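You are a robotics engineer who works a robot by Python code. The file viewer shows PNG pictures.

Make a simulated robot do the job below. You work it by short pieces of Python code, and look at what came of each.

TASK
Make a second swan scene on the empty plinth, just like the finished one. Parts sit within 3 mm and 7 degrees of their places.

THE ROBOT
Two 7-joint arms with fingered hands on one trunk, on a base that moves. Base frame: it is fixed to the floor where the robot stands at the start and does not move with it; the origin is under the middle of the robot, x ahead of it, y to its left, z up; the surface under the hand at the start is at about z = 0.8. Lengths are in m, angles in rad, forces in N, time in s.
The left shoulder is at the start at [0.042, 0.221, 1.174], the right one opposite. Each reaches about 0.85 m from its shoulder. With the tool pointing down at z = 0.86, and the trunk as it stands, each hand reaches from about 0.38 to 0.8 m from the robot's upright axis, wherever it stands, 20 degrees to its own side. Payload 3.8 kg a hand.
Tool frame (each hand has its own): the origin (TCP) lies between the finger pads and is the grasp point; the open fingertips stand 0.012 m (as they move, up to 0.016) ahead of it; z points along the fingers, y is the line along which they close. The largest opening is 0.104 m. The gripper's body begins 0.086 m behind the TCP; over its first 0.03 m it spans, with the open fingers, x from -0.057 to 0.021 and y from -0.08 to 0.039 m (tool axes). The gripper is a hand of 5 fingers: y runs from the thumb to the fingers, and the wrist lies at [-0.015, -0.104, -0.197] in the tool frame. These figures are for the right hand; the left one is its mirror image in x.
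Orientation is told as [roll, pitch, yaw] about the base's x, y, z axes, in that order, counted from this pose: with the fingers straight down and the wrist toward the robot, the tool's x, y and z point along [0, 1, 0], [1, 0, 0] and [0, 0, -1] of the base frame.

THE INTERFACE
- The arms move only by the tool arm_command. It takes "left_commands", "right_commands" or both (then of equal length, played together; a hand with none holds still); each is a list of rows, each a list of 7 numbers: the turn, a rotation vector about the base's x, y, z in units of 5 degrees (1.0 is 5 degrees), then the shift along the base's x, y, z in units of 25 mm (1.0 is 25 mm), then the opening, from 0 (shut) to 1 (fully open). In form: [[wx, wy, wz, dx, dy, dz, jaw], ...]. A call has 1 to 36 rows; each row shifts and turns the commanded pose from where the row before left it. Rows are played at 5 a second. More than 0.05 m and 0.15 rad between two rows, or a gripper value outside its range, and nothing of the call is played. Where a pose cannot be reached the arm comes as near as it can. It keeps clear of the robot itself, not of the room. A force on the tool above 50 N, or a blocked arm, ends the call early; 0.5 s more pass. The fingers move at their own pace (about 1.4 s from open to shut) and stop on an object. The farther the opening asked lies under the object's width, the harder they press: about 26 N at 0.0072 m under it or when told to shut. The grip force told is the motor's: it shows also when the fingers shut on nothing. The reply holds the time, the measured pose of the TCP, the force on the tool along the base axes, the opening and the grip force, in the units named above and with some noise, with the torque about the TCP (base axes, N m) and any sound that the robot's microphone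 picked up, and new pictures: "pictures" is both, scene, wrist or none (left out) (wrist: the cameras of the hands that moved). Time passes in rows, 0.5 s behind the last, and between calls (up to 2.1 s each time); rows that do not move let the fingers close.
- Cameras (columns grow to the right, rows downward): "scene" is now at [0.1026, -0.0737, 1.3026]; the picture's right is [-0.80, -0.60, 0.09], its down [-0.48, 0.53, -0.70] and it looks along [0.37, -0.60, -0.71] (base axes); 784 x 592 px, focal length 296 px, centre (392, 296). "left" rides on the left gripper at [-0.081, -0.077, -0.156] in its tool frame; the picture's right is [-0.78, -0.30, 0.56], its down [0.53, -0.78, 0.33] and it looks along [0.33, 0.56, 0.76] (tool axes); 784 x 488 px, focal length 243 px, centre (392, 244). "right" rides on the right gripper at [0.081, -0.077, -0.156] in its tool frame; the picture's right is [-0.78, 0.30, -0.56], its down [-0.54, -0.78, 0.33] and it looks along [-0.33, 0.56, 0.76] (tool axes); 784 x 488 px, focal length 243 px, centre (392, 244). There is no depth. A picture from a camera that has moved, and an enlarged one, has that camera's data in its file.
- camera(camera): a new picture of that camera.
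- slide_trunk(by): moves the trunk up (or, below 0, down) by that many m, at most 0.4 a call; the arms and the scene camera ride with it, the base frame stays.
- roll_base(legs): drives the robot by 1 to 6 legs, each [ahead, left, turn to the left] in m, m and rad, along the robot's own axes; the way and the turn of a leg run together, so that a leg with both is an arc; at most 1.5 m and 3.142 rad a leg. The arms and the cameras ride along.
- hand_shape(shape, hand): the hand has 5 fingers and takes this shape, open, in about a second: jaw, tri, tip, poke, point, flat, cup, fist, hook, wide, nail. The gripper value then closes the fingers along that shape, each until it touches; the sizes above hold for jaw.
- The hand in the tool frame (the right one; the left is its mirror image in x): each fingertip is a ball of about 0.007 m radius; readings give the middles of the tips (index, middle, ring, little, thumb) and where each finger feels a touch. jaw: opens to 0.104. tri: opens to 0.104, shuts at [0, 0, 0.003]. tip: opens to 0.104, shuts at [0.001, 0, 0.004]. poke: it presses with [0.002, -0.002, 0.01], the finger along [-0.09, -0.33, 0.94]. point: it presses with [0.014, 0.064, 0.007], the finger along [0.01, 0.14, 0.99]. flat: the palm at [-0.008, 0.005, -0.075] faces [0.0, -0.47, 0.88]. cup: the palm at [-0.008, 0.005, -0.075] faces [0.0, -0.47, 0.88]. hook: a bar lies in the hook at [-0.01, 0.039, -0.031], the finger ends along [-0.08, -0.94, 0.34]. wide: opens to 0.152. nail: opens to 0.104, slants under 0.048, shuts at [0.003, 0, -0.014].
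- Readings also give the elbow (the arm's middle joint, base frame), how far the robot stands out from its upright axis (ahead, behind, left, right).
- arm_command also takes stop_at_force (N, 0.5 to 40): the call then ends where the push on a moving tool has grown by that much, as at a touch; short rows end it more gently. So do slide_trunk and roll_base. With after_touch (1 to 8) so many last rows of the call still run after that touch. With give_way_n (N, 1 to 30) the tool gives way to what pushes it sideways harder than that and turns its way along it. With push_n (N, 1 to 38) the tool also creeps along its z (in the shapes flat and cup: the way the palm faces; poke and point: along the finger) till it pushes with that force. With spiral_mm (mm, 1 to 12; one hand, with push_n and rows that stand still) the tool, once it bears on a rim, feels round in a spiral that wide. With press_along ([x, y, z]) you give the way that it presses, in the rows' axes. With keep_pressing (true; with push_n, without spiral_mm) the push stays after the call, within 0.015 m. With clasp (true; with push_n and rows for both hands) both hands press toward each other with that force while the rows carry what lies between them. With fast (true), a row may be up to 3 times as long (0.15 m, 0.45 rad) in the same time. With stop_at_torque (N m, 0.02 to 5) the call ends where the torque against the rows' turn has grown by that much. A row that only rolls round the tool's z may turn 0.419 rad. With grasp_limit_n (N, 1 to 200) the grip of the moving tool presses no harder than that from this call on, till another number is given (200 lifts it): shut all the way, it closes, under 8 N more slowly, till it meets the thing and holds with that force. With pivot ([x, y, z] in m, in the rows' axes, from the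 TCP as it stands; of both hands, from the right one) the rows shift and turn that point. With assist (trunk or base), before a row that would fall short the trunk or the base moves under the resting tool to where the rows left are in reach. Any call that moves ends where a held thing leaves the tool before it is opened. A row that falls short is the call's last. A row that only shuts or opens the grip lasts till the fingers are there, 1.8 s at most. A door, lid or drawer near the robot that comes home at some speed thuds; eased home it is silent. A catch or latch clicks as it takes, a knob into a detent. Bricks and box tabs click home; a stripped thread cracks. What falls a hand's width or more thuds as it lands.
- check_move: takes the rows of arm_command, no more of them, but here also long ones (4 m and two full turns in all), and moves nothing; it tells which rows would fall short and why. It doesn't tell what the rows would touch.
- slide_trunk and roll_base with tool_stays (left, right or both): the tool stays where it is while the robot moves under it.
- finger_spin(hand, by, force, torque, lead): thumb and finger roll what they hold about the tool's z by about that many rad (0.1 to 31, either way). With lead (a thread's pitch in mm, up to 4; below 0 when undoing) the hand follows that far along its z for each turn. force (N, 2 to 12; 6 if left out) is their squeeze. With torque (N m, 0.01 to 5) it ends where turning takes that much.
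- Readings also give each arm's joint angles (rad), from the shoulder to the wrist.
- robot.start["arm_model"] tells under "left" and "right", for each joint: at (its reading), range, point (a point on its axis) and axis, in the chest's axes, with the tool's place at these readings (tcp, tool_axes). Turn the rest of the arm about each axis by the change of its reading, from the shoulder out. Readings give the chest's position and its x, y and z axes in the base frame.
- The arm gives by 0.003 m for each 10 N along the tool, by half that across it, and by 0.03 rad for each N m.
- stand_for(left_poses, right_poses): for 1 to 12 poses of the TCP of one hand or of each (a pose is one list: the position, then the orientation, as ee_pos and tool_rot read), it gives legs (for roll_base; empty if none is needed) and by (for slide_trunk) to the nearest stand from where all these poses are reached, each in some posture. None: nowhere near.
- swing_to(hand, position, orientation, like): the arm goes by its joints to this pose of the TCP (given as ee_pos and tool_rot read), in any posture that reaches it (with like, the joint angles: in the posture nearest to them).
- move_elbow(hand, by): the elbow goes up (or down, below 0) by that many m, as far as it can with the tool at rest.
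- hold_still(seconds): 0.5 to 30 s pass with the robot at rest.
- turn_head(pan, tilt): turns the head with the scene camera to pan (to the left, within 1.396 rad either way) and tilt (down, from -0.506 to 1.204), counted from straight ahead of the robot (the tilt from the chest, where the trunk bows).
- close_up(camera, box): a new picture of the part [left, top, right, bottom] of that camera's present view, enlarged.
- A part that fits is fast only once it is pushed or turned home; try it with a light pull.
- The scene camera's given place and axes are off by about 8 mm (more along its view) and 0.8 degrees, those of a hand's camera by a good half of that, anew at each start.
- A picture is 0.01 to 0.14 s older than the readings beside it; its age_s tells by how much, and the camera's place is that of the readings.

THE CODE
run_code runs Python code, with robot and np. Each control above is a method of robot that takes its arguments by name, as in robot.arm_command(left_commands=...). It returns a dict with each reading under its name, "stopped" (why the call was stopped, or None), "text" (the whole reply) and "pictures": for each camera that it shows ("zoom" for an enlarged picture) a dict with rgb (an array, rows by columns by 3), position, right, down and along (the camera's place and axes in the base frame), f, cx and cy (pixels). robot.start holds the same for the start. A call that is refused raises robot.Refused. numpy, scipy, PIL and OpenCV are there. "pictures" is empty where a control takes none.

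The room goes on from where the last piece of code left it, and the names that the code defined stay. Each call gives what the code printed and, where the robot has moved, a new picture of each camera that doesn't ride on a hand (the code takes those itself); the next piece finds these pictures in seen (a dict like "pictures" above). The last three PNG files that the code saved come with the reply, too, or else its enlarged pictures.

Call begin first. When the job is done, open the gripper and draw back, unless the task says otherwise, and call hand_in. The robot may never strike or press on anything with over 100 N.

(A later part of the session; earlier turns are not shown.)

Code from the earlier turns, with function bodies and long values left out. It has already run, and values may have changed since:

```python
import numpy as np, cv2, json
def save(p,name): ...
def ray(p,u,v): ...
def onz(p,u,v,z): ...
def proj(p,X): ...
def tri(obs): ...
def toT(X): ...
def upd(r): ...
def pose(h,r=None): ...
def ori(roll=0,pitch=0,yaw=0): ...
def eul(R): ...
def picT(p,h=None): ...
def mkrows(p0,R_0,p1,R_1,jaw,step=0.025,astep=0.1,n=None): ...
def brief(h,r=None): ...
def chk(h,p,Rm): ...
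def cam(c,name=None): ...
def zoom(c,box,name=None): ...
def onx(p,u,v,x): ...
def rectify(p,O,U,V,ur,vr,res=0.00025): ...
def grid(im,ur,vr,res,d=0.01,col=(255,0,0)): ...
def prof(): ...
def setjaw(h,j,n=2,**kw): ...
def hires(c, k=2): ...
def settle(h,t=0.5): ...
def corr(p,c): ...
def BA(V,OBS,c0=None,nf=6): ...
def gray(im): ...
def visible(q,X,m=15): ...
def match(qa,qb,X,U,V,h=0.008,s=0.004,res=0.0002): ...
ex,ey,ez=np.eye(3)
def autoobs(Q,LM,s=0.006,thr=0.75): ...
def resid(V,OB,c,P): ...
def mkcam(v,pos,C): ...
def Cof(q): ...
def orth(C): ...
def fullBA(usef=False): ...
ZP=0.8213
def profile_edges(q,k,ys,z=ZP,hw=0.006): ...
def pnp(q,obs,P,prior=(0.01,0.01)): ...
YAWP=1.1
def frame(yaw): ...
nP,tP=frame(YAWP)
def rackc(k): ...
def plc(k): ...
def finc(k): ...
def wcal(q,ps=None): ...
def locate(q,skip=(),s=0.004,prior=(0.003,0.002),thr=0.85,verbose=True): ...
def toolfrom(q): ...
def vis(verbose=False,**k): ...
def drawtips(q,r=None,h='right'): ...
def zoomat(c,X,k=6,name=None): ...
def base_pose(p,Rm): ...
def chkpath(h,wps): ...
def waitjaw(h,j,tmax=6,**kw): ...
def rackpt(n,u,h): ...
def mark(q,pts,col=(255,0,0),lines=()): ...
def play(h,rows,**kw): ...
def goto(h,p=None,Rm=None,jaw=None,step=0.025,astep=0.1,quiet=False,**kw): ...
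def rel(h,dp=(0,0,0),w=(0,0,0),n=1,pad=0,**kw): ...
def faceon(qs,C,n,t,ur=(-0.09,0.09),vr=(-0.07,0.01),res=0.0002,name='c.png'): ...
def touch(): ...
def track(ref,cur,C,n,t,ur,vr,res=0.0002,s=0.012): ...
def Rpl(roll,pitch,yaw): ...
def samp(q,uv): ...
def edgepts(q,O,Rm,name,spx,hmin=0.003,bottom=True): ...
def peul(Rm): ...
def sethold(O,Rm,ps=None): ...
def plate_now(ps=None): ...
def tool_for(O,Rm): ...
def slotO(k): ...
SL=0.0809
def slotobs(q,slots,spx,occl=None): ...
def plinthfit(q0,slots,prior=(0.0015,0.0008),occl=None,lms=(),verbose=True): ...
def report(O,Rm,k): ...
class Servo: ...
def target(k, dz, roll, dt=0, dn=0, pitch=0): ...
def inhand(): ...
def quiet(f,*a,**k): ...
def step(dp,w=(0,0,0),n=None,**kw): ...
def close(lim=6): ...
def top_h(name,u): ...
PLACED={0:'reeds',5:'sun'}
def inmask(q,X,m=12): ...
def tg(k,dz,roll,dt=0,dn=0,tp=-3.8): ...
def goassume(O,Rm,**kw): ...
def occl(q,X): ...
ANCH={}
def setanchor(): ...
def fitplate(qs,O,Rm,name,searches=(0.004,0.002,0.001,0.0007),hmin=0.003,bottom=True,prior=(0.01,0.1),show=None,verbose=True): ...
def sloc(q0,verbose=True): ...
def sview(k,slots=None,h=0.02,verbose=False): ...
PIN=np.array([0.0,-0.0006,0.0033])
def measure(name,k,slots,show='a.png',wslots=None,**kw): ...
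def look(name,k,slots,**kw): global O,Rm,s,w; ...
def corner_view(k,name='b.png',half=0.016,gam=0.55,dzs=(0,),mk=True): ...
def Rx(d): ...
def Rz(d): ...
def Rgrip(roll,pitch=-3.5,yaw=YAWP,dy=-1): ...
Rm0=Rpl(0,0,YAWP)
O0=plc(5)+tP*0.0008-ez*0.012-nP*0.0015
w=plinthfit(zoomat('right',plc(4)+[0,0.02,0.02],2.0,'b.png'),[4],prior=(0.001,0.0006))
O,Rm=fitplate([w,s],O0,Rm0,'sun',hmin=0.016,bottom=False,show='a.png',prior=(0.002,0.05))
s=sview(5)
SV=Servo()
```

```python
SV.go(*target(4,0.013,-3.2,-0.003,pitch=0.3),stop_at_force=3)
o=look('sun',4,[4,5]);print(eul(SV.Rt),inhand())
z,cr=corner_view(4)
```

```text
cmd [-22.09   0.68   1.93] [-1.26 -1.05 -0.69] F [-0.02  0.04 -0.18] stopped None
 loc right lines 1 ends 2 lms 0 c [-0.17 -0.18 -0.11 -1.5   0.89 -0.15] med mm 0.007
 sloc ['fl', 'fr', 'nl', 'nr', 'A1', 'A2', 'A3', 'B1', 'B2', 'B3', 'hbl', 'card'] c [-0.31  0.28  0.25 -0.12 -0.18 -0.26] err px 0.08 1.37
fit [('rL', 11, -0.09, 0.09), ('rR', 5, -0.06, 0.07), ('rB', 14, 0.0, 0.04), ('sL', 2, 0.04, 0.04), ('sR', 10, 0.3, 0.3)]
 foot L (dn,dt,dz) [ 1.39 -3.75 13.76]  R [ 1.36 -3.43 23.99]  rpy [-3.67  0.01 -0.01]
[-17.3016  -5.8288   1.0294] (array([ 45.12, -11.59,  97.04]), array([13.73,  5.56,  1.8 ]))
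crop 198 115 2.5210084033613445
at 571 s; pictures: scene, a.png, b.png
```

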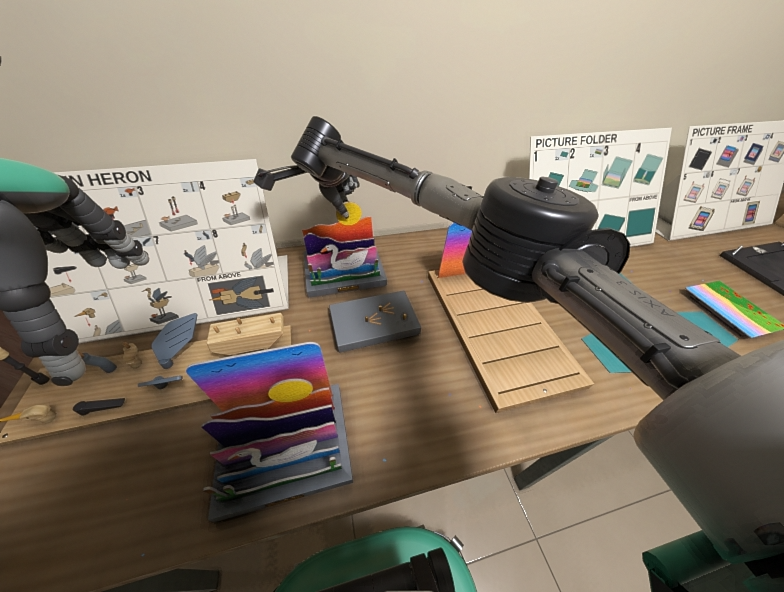

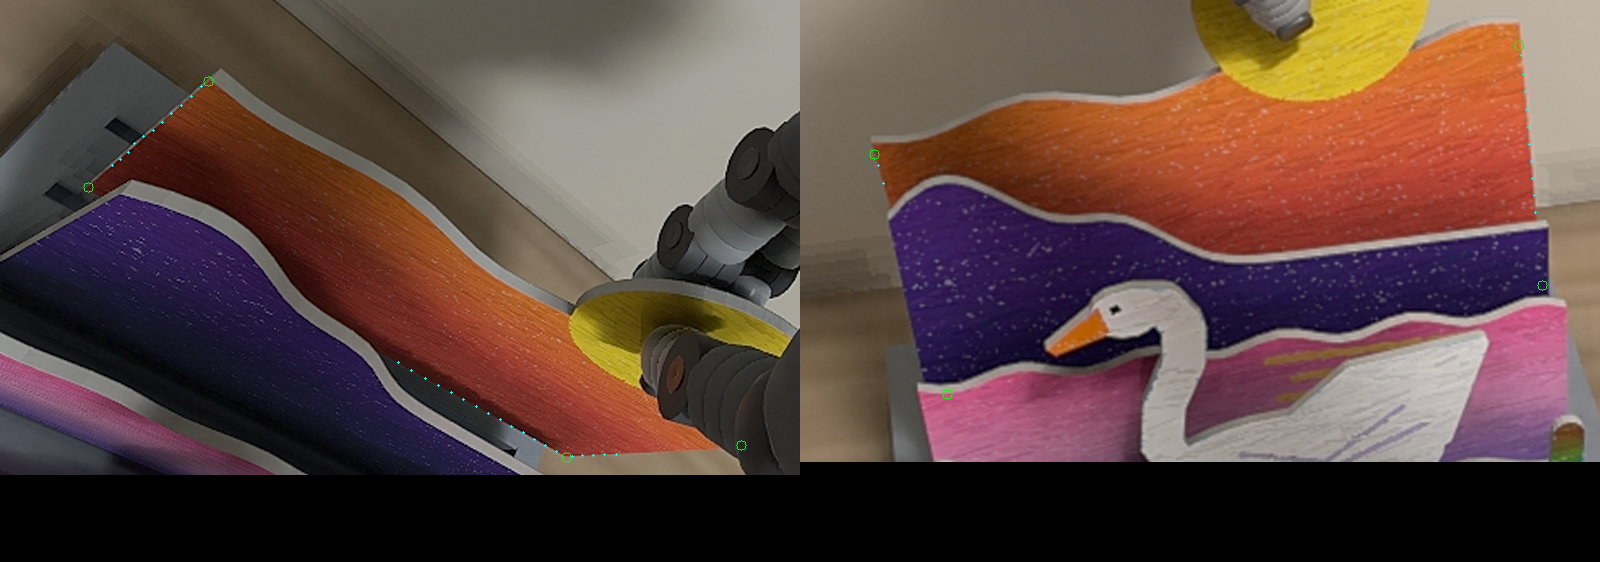

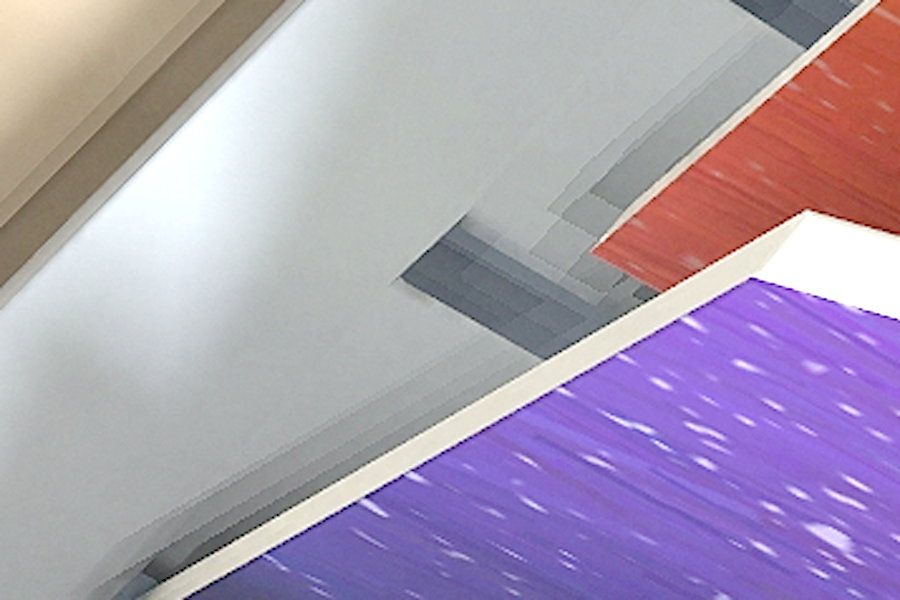

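```python
def csolve(k,pf,pc,dzs,zc=None):
    z_,cr_=zc or (z,cr)
    def px(p): return (np.array(p)+0.5)/cr_[2]-0.5+cr_[:2]
    F=plc(k)+tP*SL-nP*0.00185
    off=px(pf)-proj(z_,F)
    for dz in dzs:
        X=onz(z_,*(px(pc)-off),ZP+dz/1000)-F
        print('dz',dz,'dn %.2f dt %.2f'%(X@nP*1000-0.35,X@tP*1000+0.9))
csolve(4,(398,277),(592,252),(13,14))
SV.go(*target(4,0.0035,-3.3,-0.003,dn=-0.0003,pitch=0.3),stop_at_force=3)
o=look('sun',4,[4,5],show=None);print(eul(SV.Rt),inhand())
faceon([s],plc(4),nP,tP,vr=(-0.13,-0.02),res=0.00016)
z,cr=corner_view(4)
```

```text
dz 13 dn 1.19 dt -3.69
dz 14 dn 0.85 dt -3.58
cmd [ -0.82   0.08 -10.05] [0.36 0.3  0.01] F [-0.08 -0.14 -0.37] stopped None
 loc right lines 0 ends 3 lms 0 c [ 0.    0.12  0.02  0.15 -0.16 -1.23] med mm 0.025
 sloc ['fl', 'fr', 'nl', 'nr', 'A1', 'A2', 'A3', 'B1', 'B2', 'B3', 'hbl', 'hbr', 'card'] c [ 0.01  0.14  0.13  0.01 -0.01 -0.3 ] err px 0.09 1.36
fit [('rL', 14, -0.11, 0.17), ('rR', 5, -0.03, 0.03), ('rB', 11, -0.74, 0.74), ('sL', 1, -0.85, 0.85), ('sR', 8, 0.09, 0.09)]
 foot L (dn,dt,dz) [ 1.69 -2.77  6.28]  R [ 0.19 -2.49 15.52]  rpy [-3.31  0.17 -0.55]
[-17.2506  -5.3334   0.9152] (array([ 45.18, -11.09,  96.86]), array([13.98,  5.36,  1.29]))
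crop 193 114 2.459016393442623
at 573 s; pictures: scene, c.png, b.png
```

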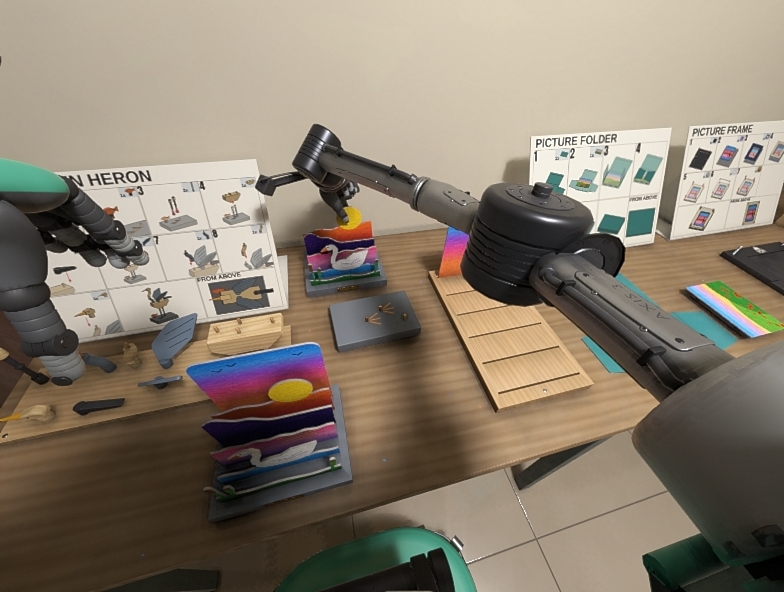

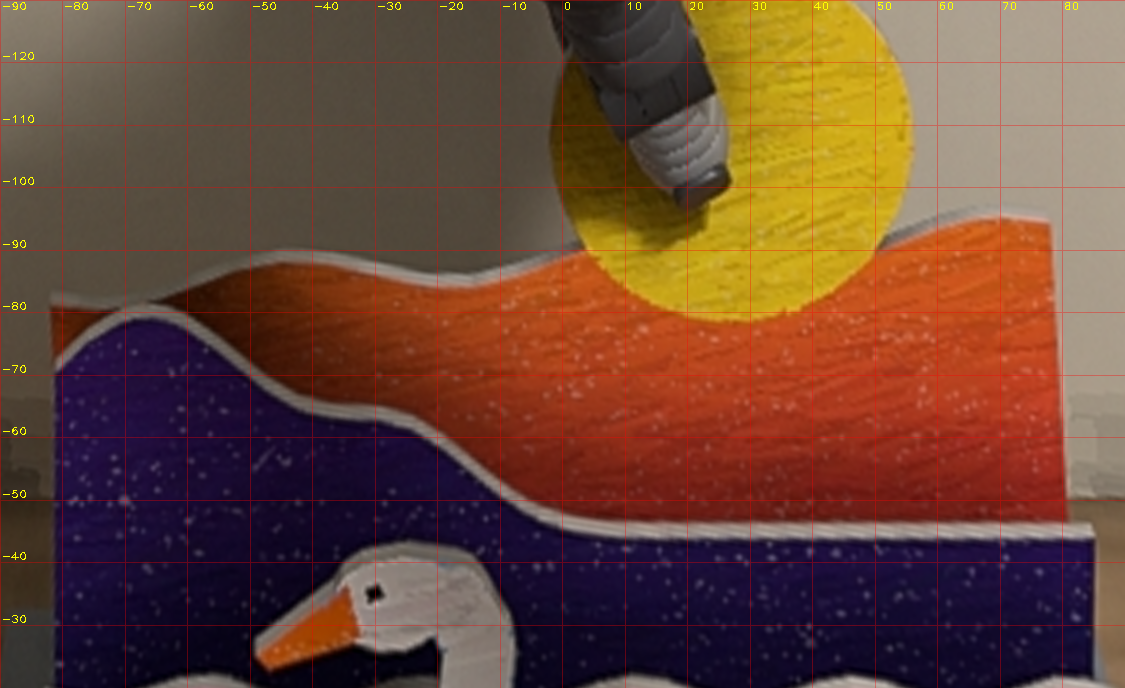

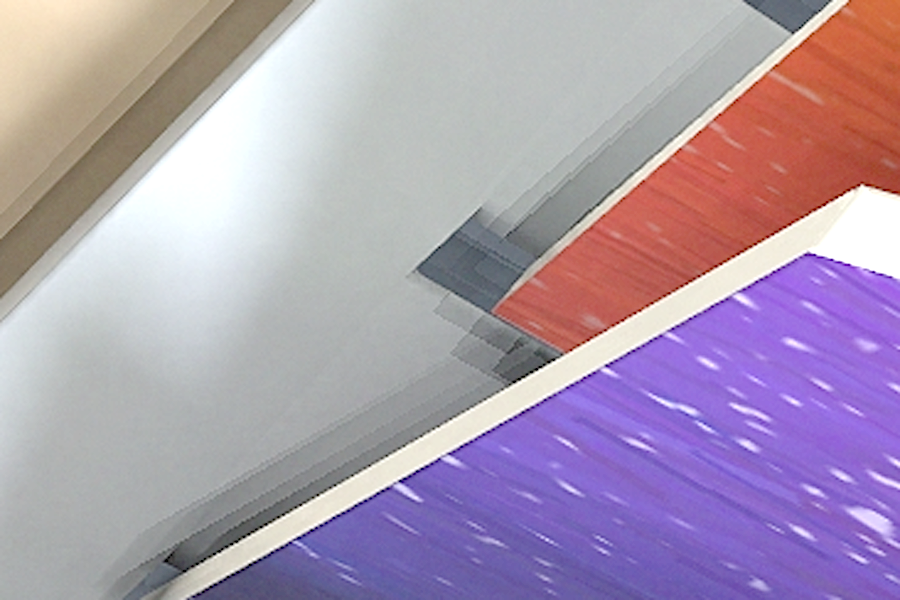

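```python
csolve(4,(415,270),(492,312),(2.5,3.3,4))
```

```text
dz 2.5 dn -1.08 dt -2.78
dz 3.3 dn -1.35 dt -2.69
dz 4 dn -1.58 dt -2.62
at 573 s; pictures: none, as the robot has not moved
```

```python
step((1.2,0,-1.5),stop_at_force=3)
s=sview(4);faceon([s],plc(4),nP,tP,vr=(-0.11,-0.06),res=0.00016)
z,cr=corner_view(4)
```

```text
step [ 1.2  0.  -1.5] (0, 0, 0) F [-0.04  0.26 -0.43] stopped None
crop 190 110 2.4193548387096775
at 574 s; pictures: scene, c.png, b.png
```

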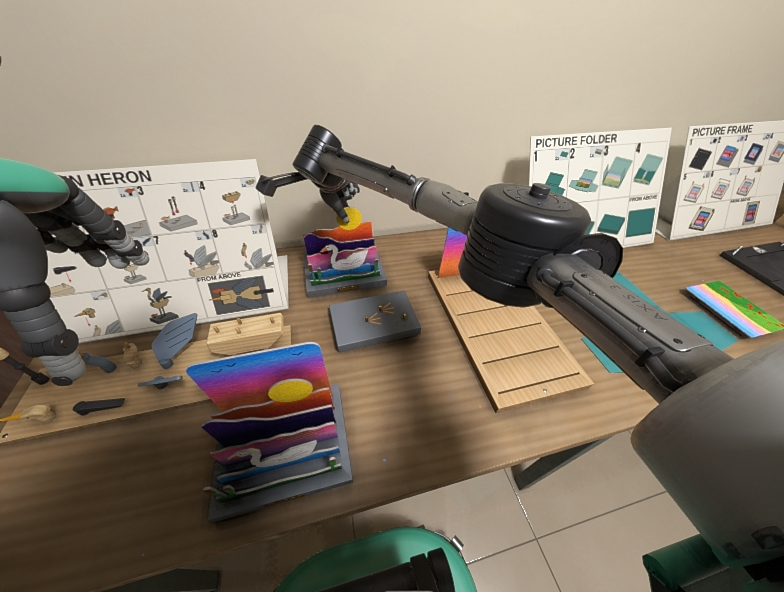

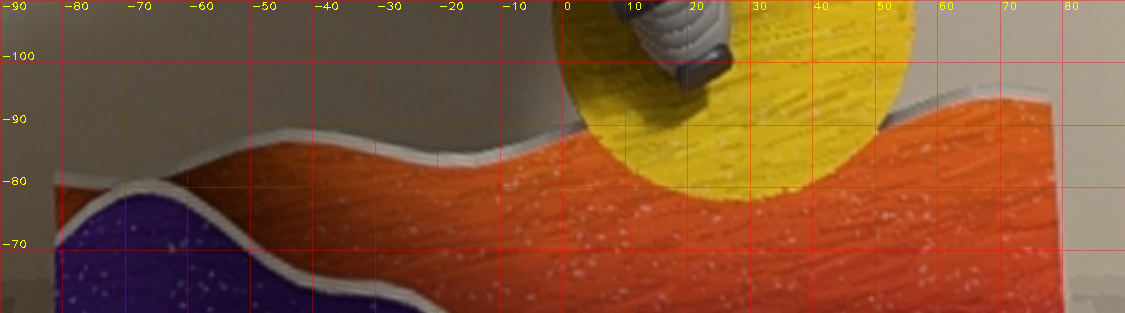

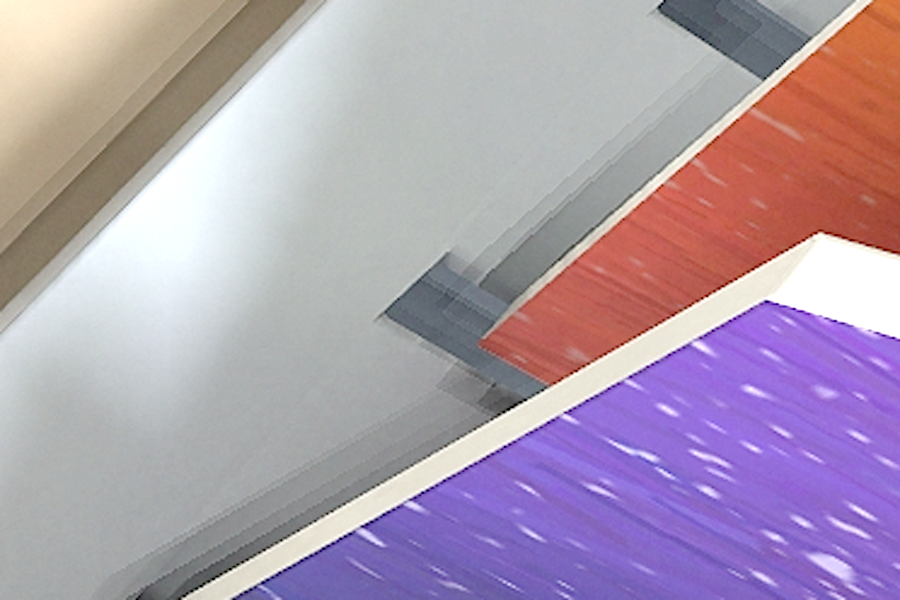

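```python
csolve(4,(383,314),(479,346),(1.5,2,2.5))
step((0,0.3,-4.5),stop_at_force=2)
s=sview(4);faceon([s],plc(4),nP,tP,vr=(-0.11,-0.06),res=0.00016)
z,cr=corner_view(4)
```

```text
dz 1.5 dn 0.21 dt -3.26
dz 2 dn 0.03 dt -3.21
dz 2.5 dn -0.14 dt -3.16
step [ 0.   0.3 -4.5] (0, 0, 0) F [-0.33  0.07 -0.12] stopped None
crop 189 110 2.4
at 575 s; pictures: scene, c.png, b.png
```

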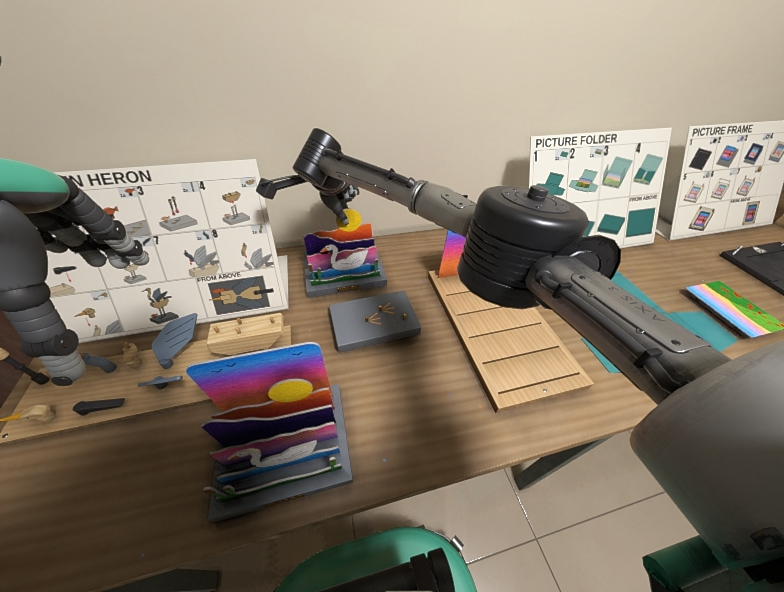

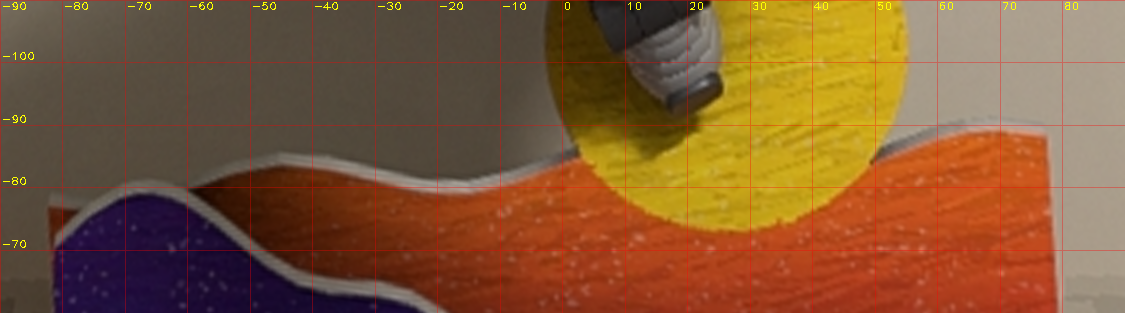

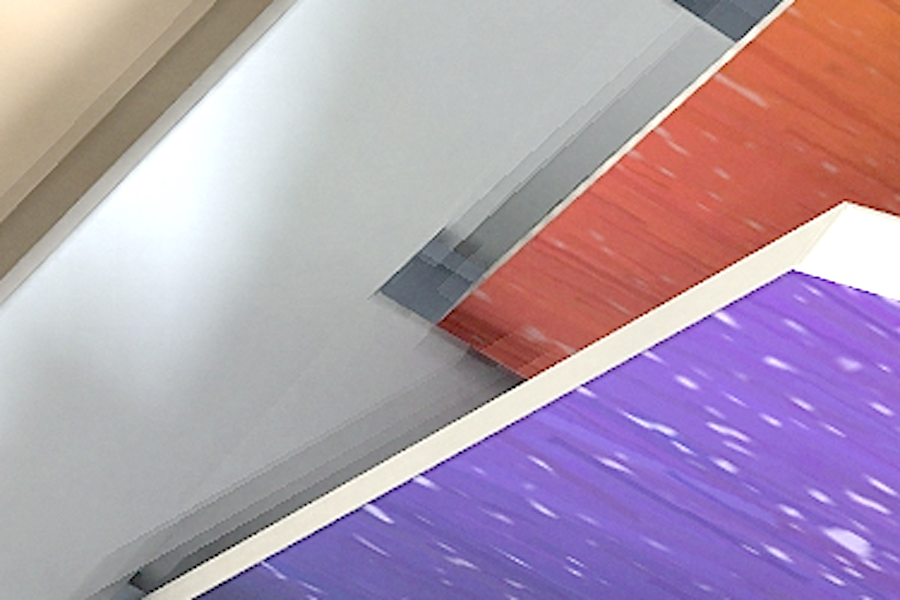

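```python
step((0.2,0.8,-2.5),stop_at_force=2)
s=sview(4);faceon([s],plc(4),nP,tP,vr=(-0.11,-0.06),res=0.00016)
z,cr=corner_view(4)
```

```text
step [ 0.2  0.8 -2.5] (0, 0, 0) F [ 0.46  0.12 -0.11] stopped None
crop 185 107 2.3622047244094486
at 577 s; pictures: scene, c.png, b.png
```

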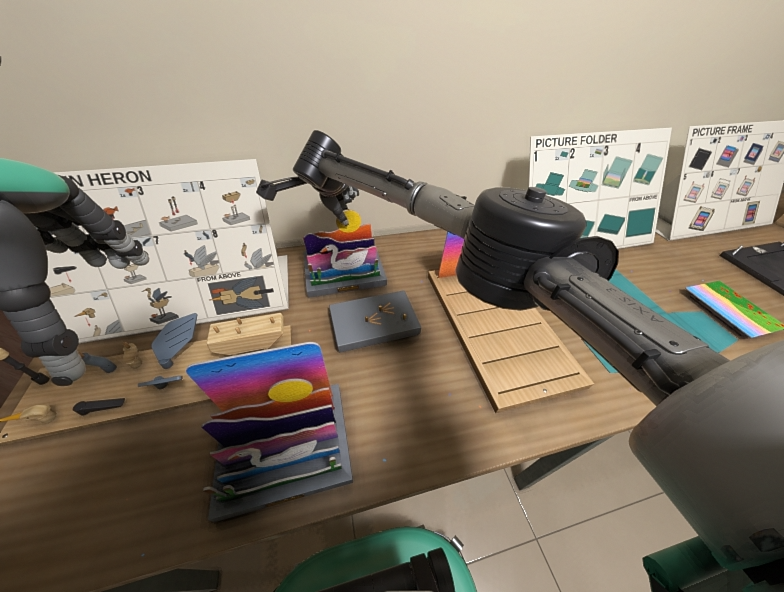

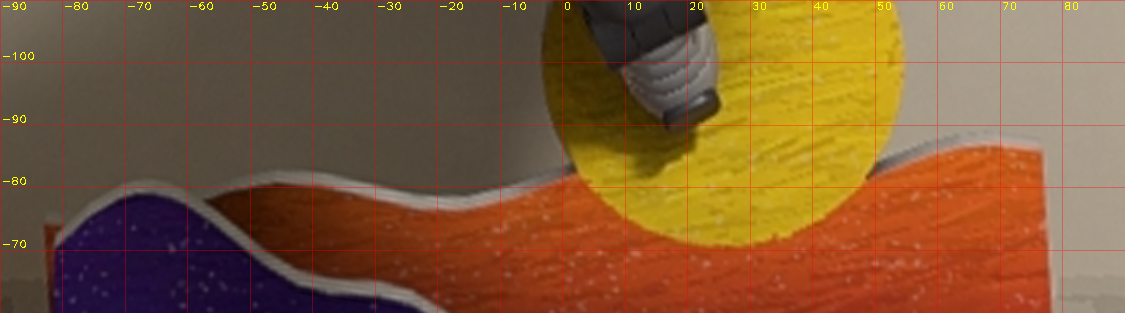

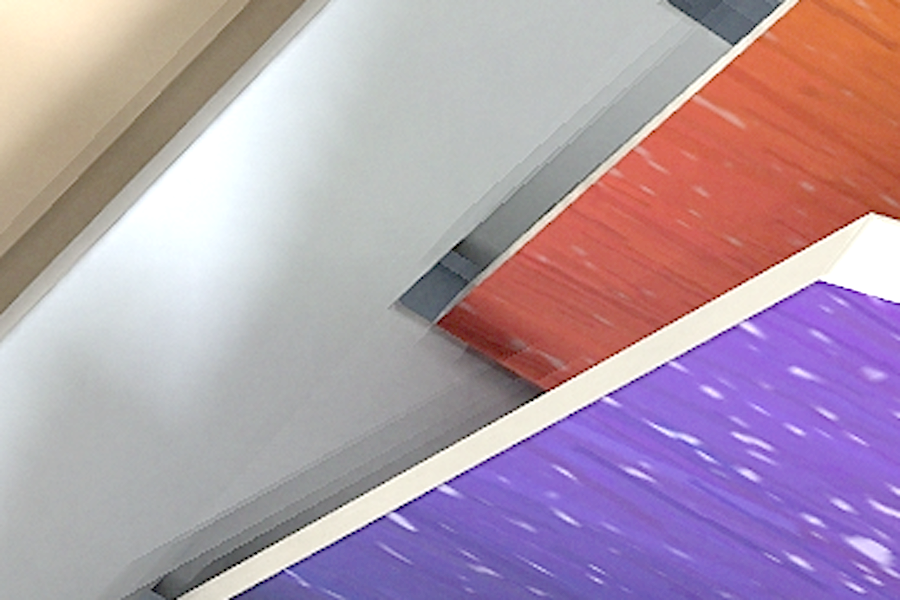

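```python
step((0,1.6,0),stop_at_force=2)
z,cr=corner_view(4,name='a.png')
step((0,-1.8,-1.8),(1.0,0,0),n=5,stop_at_force=2)
s=sview(4);faceon([s],plc(4),nP,tP,vr=(-0.11,-0.04),res=0.00016)
z,cr=corner_view(4)
```

```text
step [0.  1.6 0. ] (0, 0, 0) F [ 0.12 -0.1  -0.27] stopped None
crop 188 107 2.380952380952381
step [ 0.  -1.8 -1.8] (1.0, 0, 0) F [ 0.31 -0.59  0.05] stopped None
crop 185 108 2.3622047244094486
at 579 s; pictures: scene, a.png, c.png, b.png
```

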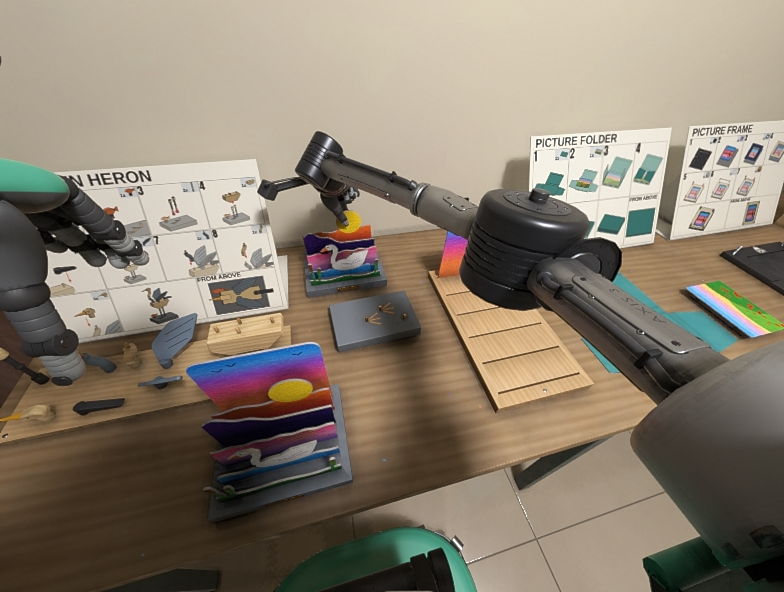

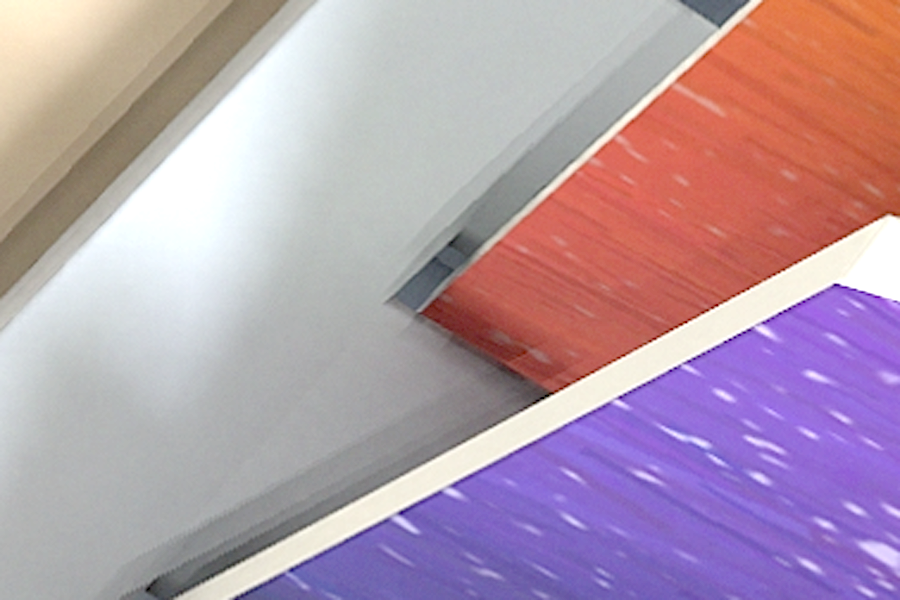

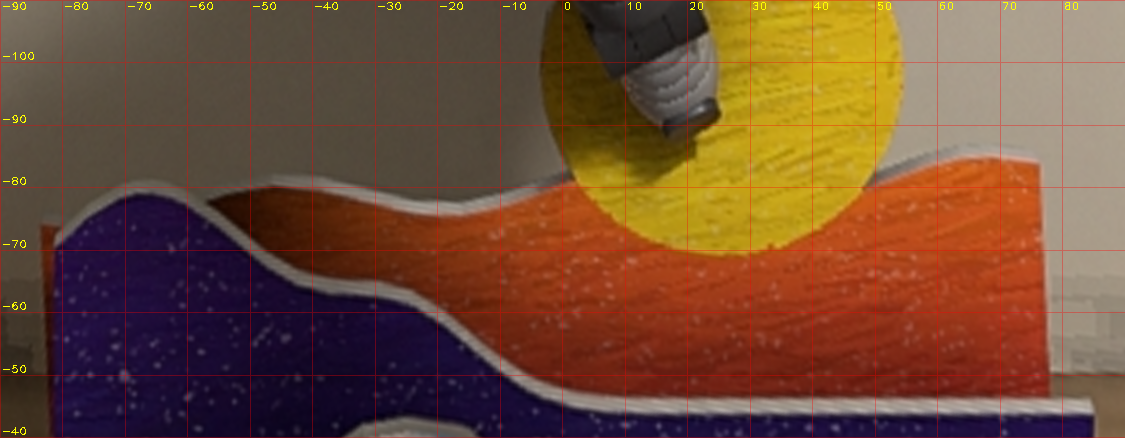

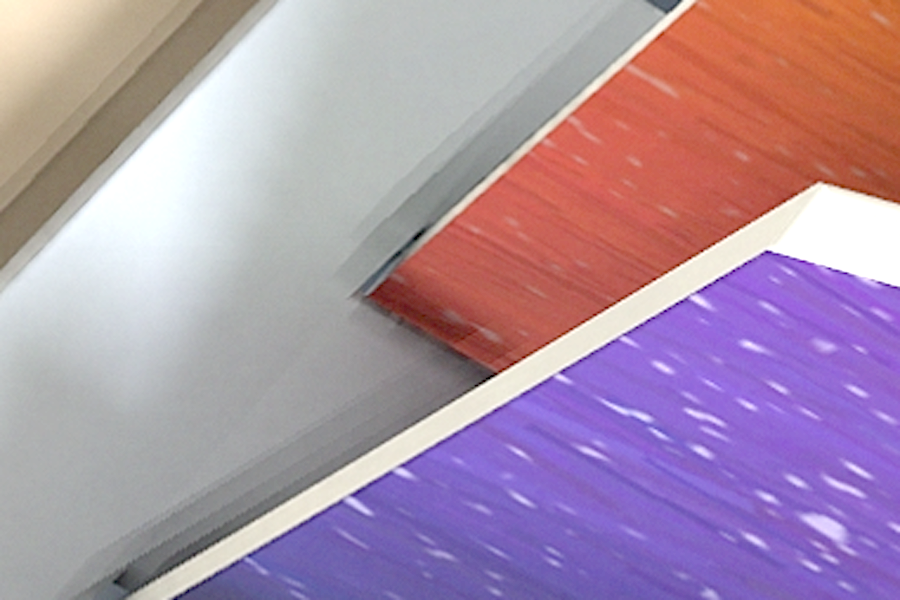

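```python
step((0,-3.4,-5),(2.0,0,0),n=8,stop_at_force=2.5)
s=sview(4);faceon([s],plc(4),nP,tP,vr=(-0.12,-0.04),res=0.00016)
z,cr=corner_view(4)
```

```text
step [ 0.  -3.4 -5. ] (2.0, 0, 0) F [-0.21  0.06 -0.25] stopped None
crop 189 110 2.380952380952381
at 581 s; pictures: scene, c.png, b.png
```

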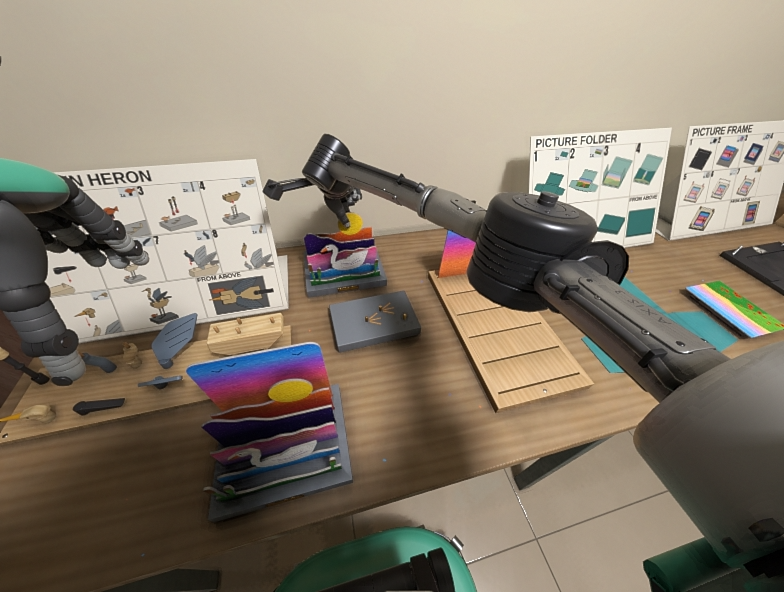

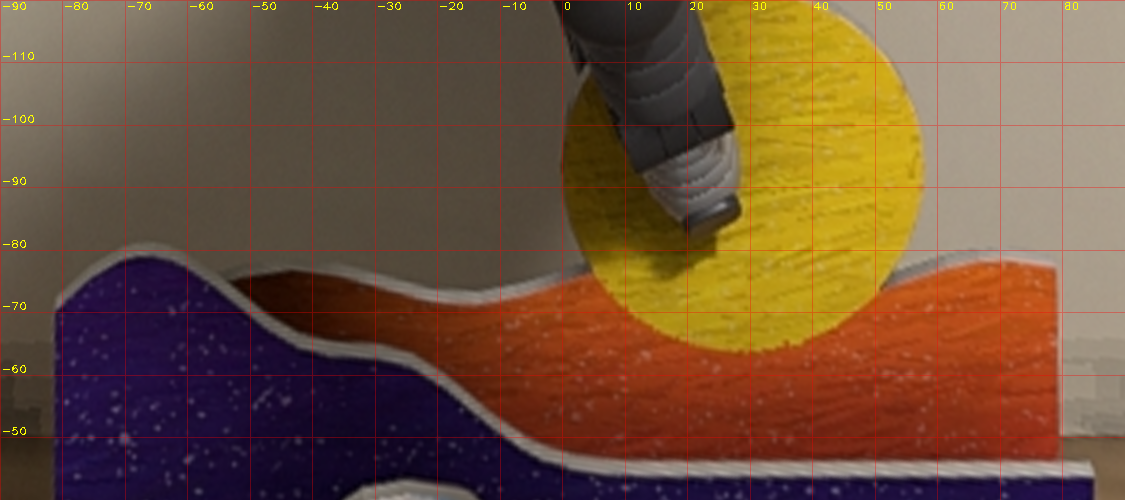

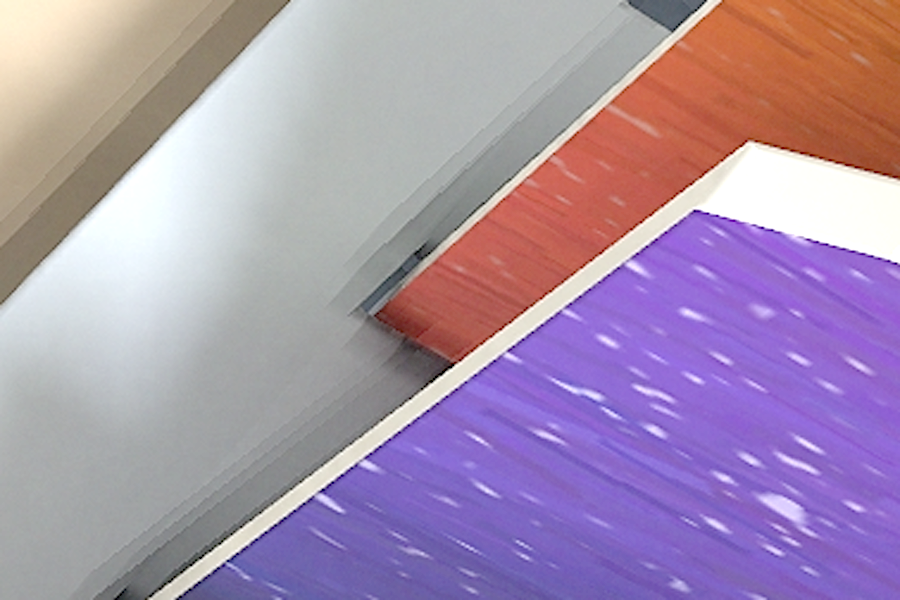

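```python
step((0,-0.5,-7),(0.3,0,0),n=12,stop_at_force=2.5)
s=sview(4);faceon([s],plc(4),nP,tP,vr=(-0.12,-0.04),res=0.00016);brief('right')
```

```text
step [ 0.  -0.5 -7. ] (0.3, 0, 0) F [ 0.32 -0.09  0.72] stopped None
right p [ 0.738  -0.0824  0.9135] rpy [-13.69  -5.73   0.57] F [-0.1 -0.6  1.1] Tq [ 0.02  0.01 -0.05] gap 0.0001 grip 7.8 stopped: None
at 584 s; pictures: scene, c.png
```

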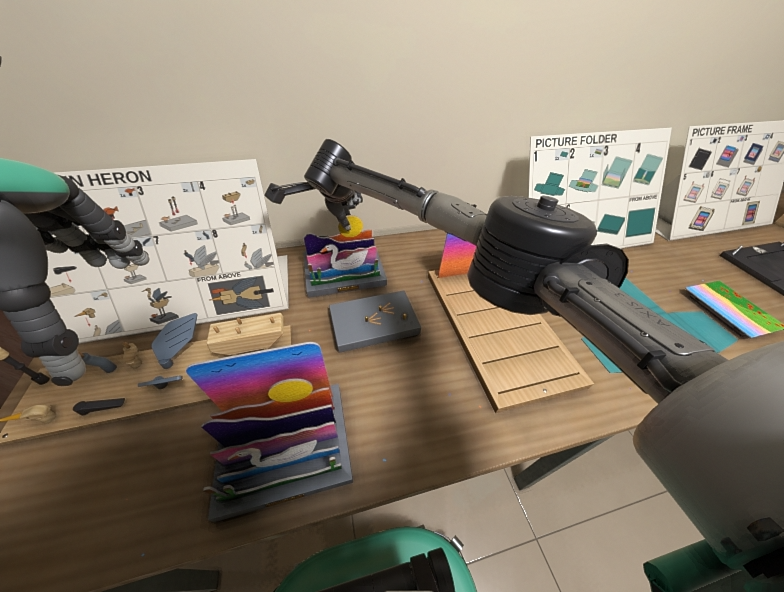

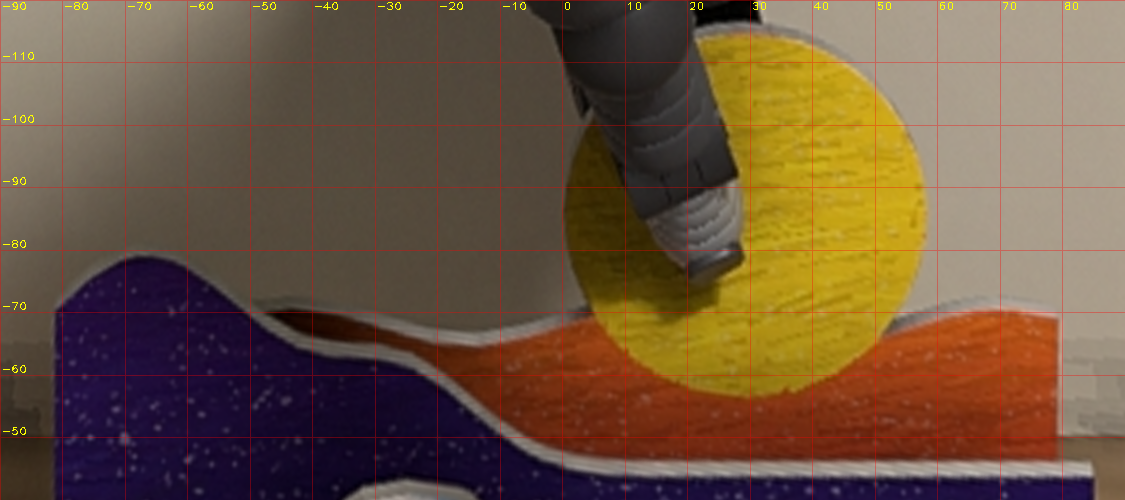

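```python
waitjaw('right',0.12);touch()
step((0,4,35),n=12,stop_at_force=2);touch()
step((0,0,30),n=6,stop_at_force=3)
PLACED[4]='sun';ANCH.clear()
s=sview(4)
faceon([s],plc(4),nP,tP,vr=(-0.125,-0.02),res=0.00016);brief('right')
z=zoomat('right',plc(3)+tP*0.0+ez*0.04,2,'b.png')
```

```text
gap 0.0135 grip 0.0 tips [[9.4, 12.8, 4.2], [-7.6, 14.0, 3.8], [-24.7, -7.1, -55.4], [-36.0, -8.8, -62.0], [0.1, -14.4, 2.7]]
    ['right_mean force: [0.14, -0.44, 0.0]', 'right_fingertips: [[0.0094, 0.0128, 0.0042], [-0.0076, 0.014, 0.0038], [-0.0247, -0.0071, -0.0554], [-0.036, -0.0088, -0.062], [0.0001, -0.0144, 0.0027]]']
step [ 0.  4. 35.] (0, 0, 0) F [ 0.1   0.11 -0.12] stopped None
    ['right_mean force: [0.14, 0.05, -0.12]', 'right_fingertips: [[0.0094, 0.0128, 0.0042], [-0.0076, 0.014, 0.0038], [-0.0247, -0.0071, -0.0554], [-0.036, -0.0088, -0.062], [0.0001, -0.0144, 0.0027]]']
step [ 0.  0. 30.] (0, 0, 0) F [0.18 0.12 0.14] stopped None
right p [ 0.7389 -0.0788  0.9787] rpy [-13.69  -5.73   0.57] F [0.9 0.1 0.2] Tq [-0.01 -0.    0.  ] gap 0.0135 grip 0.1 stopped: None
at 592 s; pictures: scene, c.png, b.png
```

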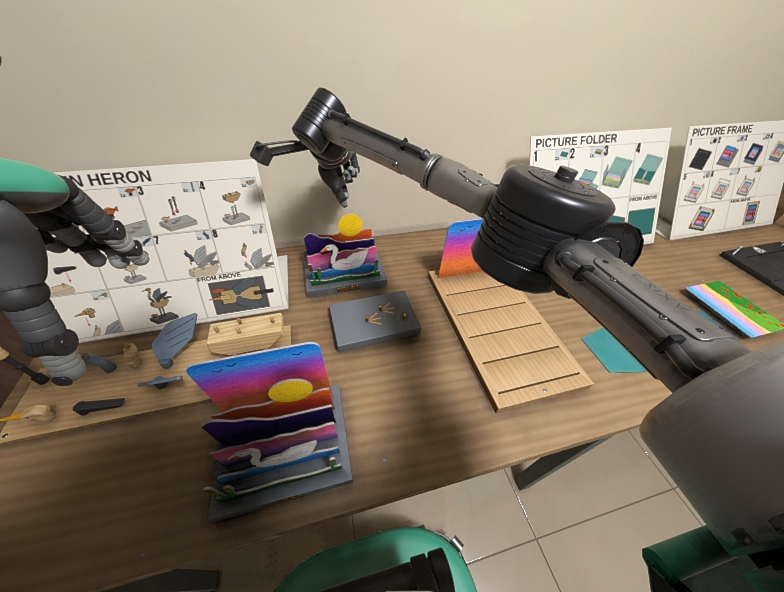

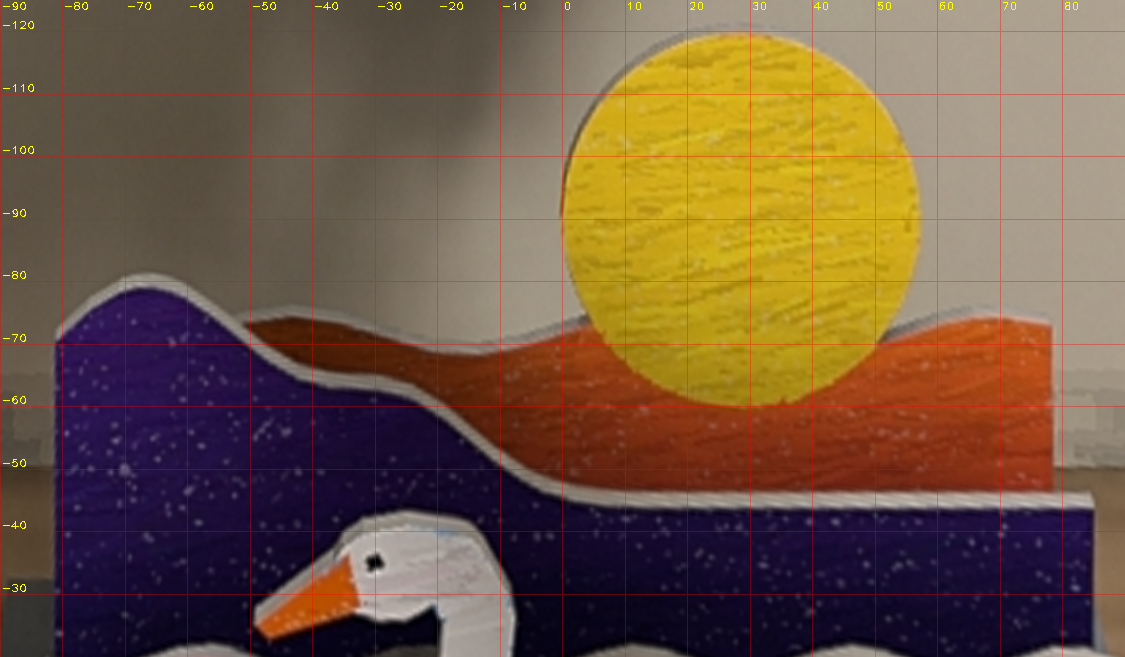

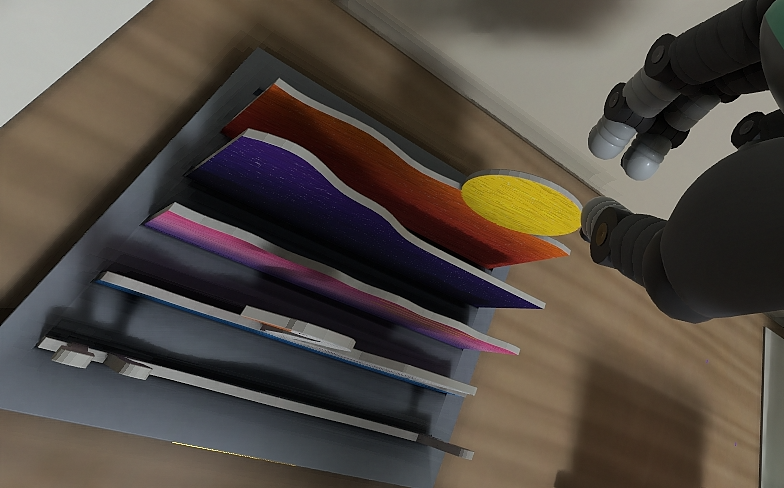

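```python
Rg=Rgrip(-8,-4.0);G=plc(4)-tP*0.027+ez*0.103;Tg=G-Rg@PIN
waitjaw('right',0.27)
goto('right',Tg+ez*0.03+nP*0.003,Rg,step=0.005,stop_at_force=3)
goto('right',Tg+nP*0.003,Rg,step=0.003,stop_at_force=2);touch()
goto('right',Tg,Rg,step=0.001,stop_at_force=2);touch()
w=plinthfit(zoomat('right',plc(4)+ez*0.06,2,'b.png'),[5])
pt,Rt=toolfrom(w);print(pt-Tg,eul(Rt),eul(Rg))
print(np.mean([ (robot.hold_still(seconds=0.5),pose('right')[0])[1] for i in range(1)],0)-Tg)
s=sview(4);faceon([s],plc(4),nP,tP,vr=(-0.125,-0.04),res=0.00016);
```

```text
gap 0.029 grip 0.0 tips [[8.3, 21.1, 4.2], [-8.6, 20.5, 3.8], [-24.7, -7.1, -55.4], [-36.0, -8.8, -62.0], [0.1, -22.7, 2.9]]
right p [ 0.7401 -0.0883  0.9564] rpy [-8.02 -3.78  0.63] F [ 0.2 -0.   0.7] Tq [ 0.01  0.02 -0.01] gap 0.029 grip 0.1 stopped: None
right p [ 0.7409 -0.0888  0.9287] rpy [-8.02 -3.78  0.63] F [-0.1  0.   0.2] Tq [-0.   -0.02 -0.01] gap 0.029 grip 0.1 stopped: None
    ['right_fingertips: [[0.0083, 0.0211, 0.0042], [-0.0086, 0.0205, 0.0038], [-0.0247, -0.0071, -0.0554], [-0.036, -0.0088, -0.062], [0.0001, -0.0227, 0.0029]]']
right p [ 0.7391 -0.0872  0.9277] rpy [-8.02 -3.78  0.63] F [-0.1  0.3 -0.2] Tq [-0.04 -0.04  0.  ] gap 0.029 grip 0.0 stopped: None
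    ['right_fingertips: [[0.0083, 0.0211, 0.0042], [-0.0086, 0.0205, 0.0038], [-0.0247, -0.0071, -0.0554], [-0.036, -0.0088, -0.062], [0.0001, -0.0227, 0.0029]]']
 loc right lines 0 ends 0 lms 0 c [0. 0. 0. 0. 0. 0.] med mm None
[0.0006 0.001  0.0001] [-8.0214 -3.7815  0.6303] [-8.0194 -4.1002  0.6673]
[0.0006 0.001  0.0001]
at 599 s; pictures: scene, b.png, c.png
```

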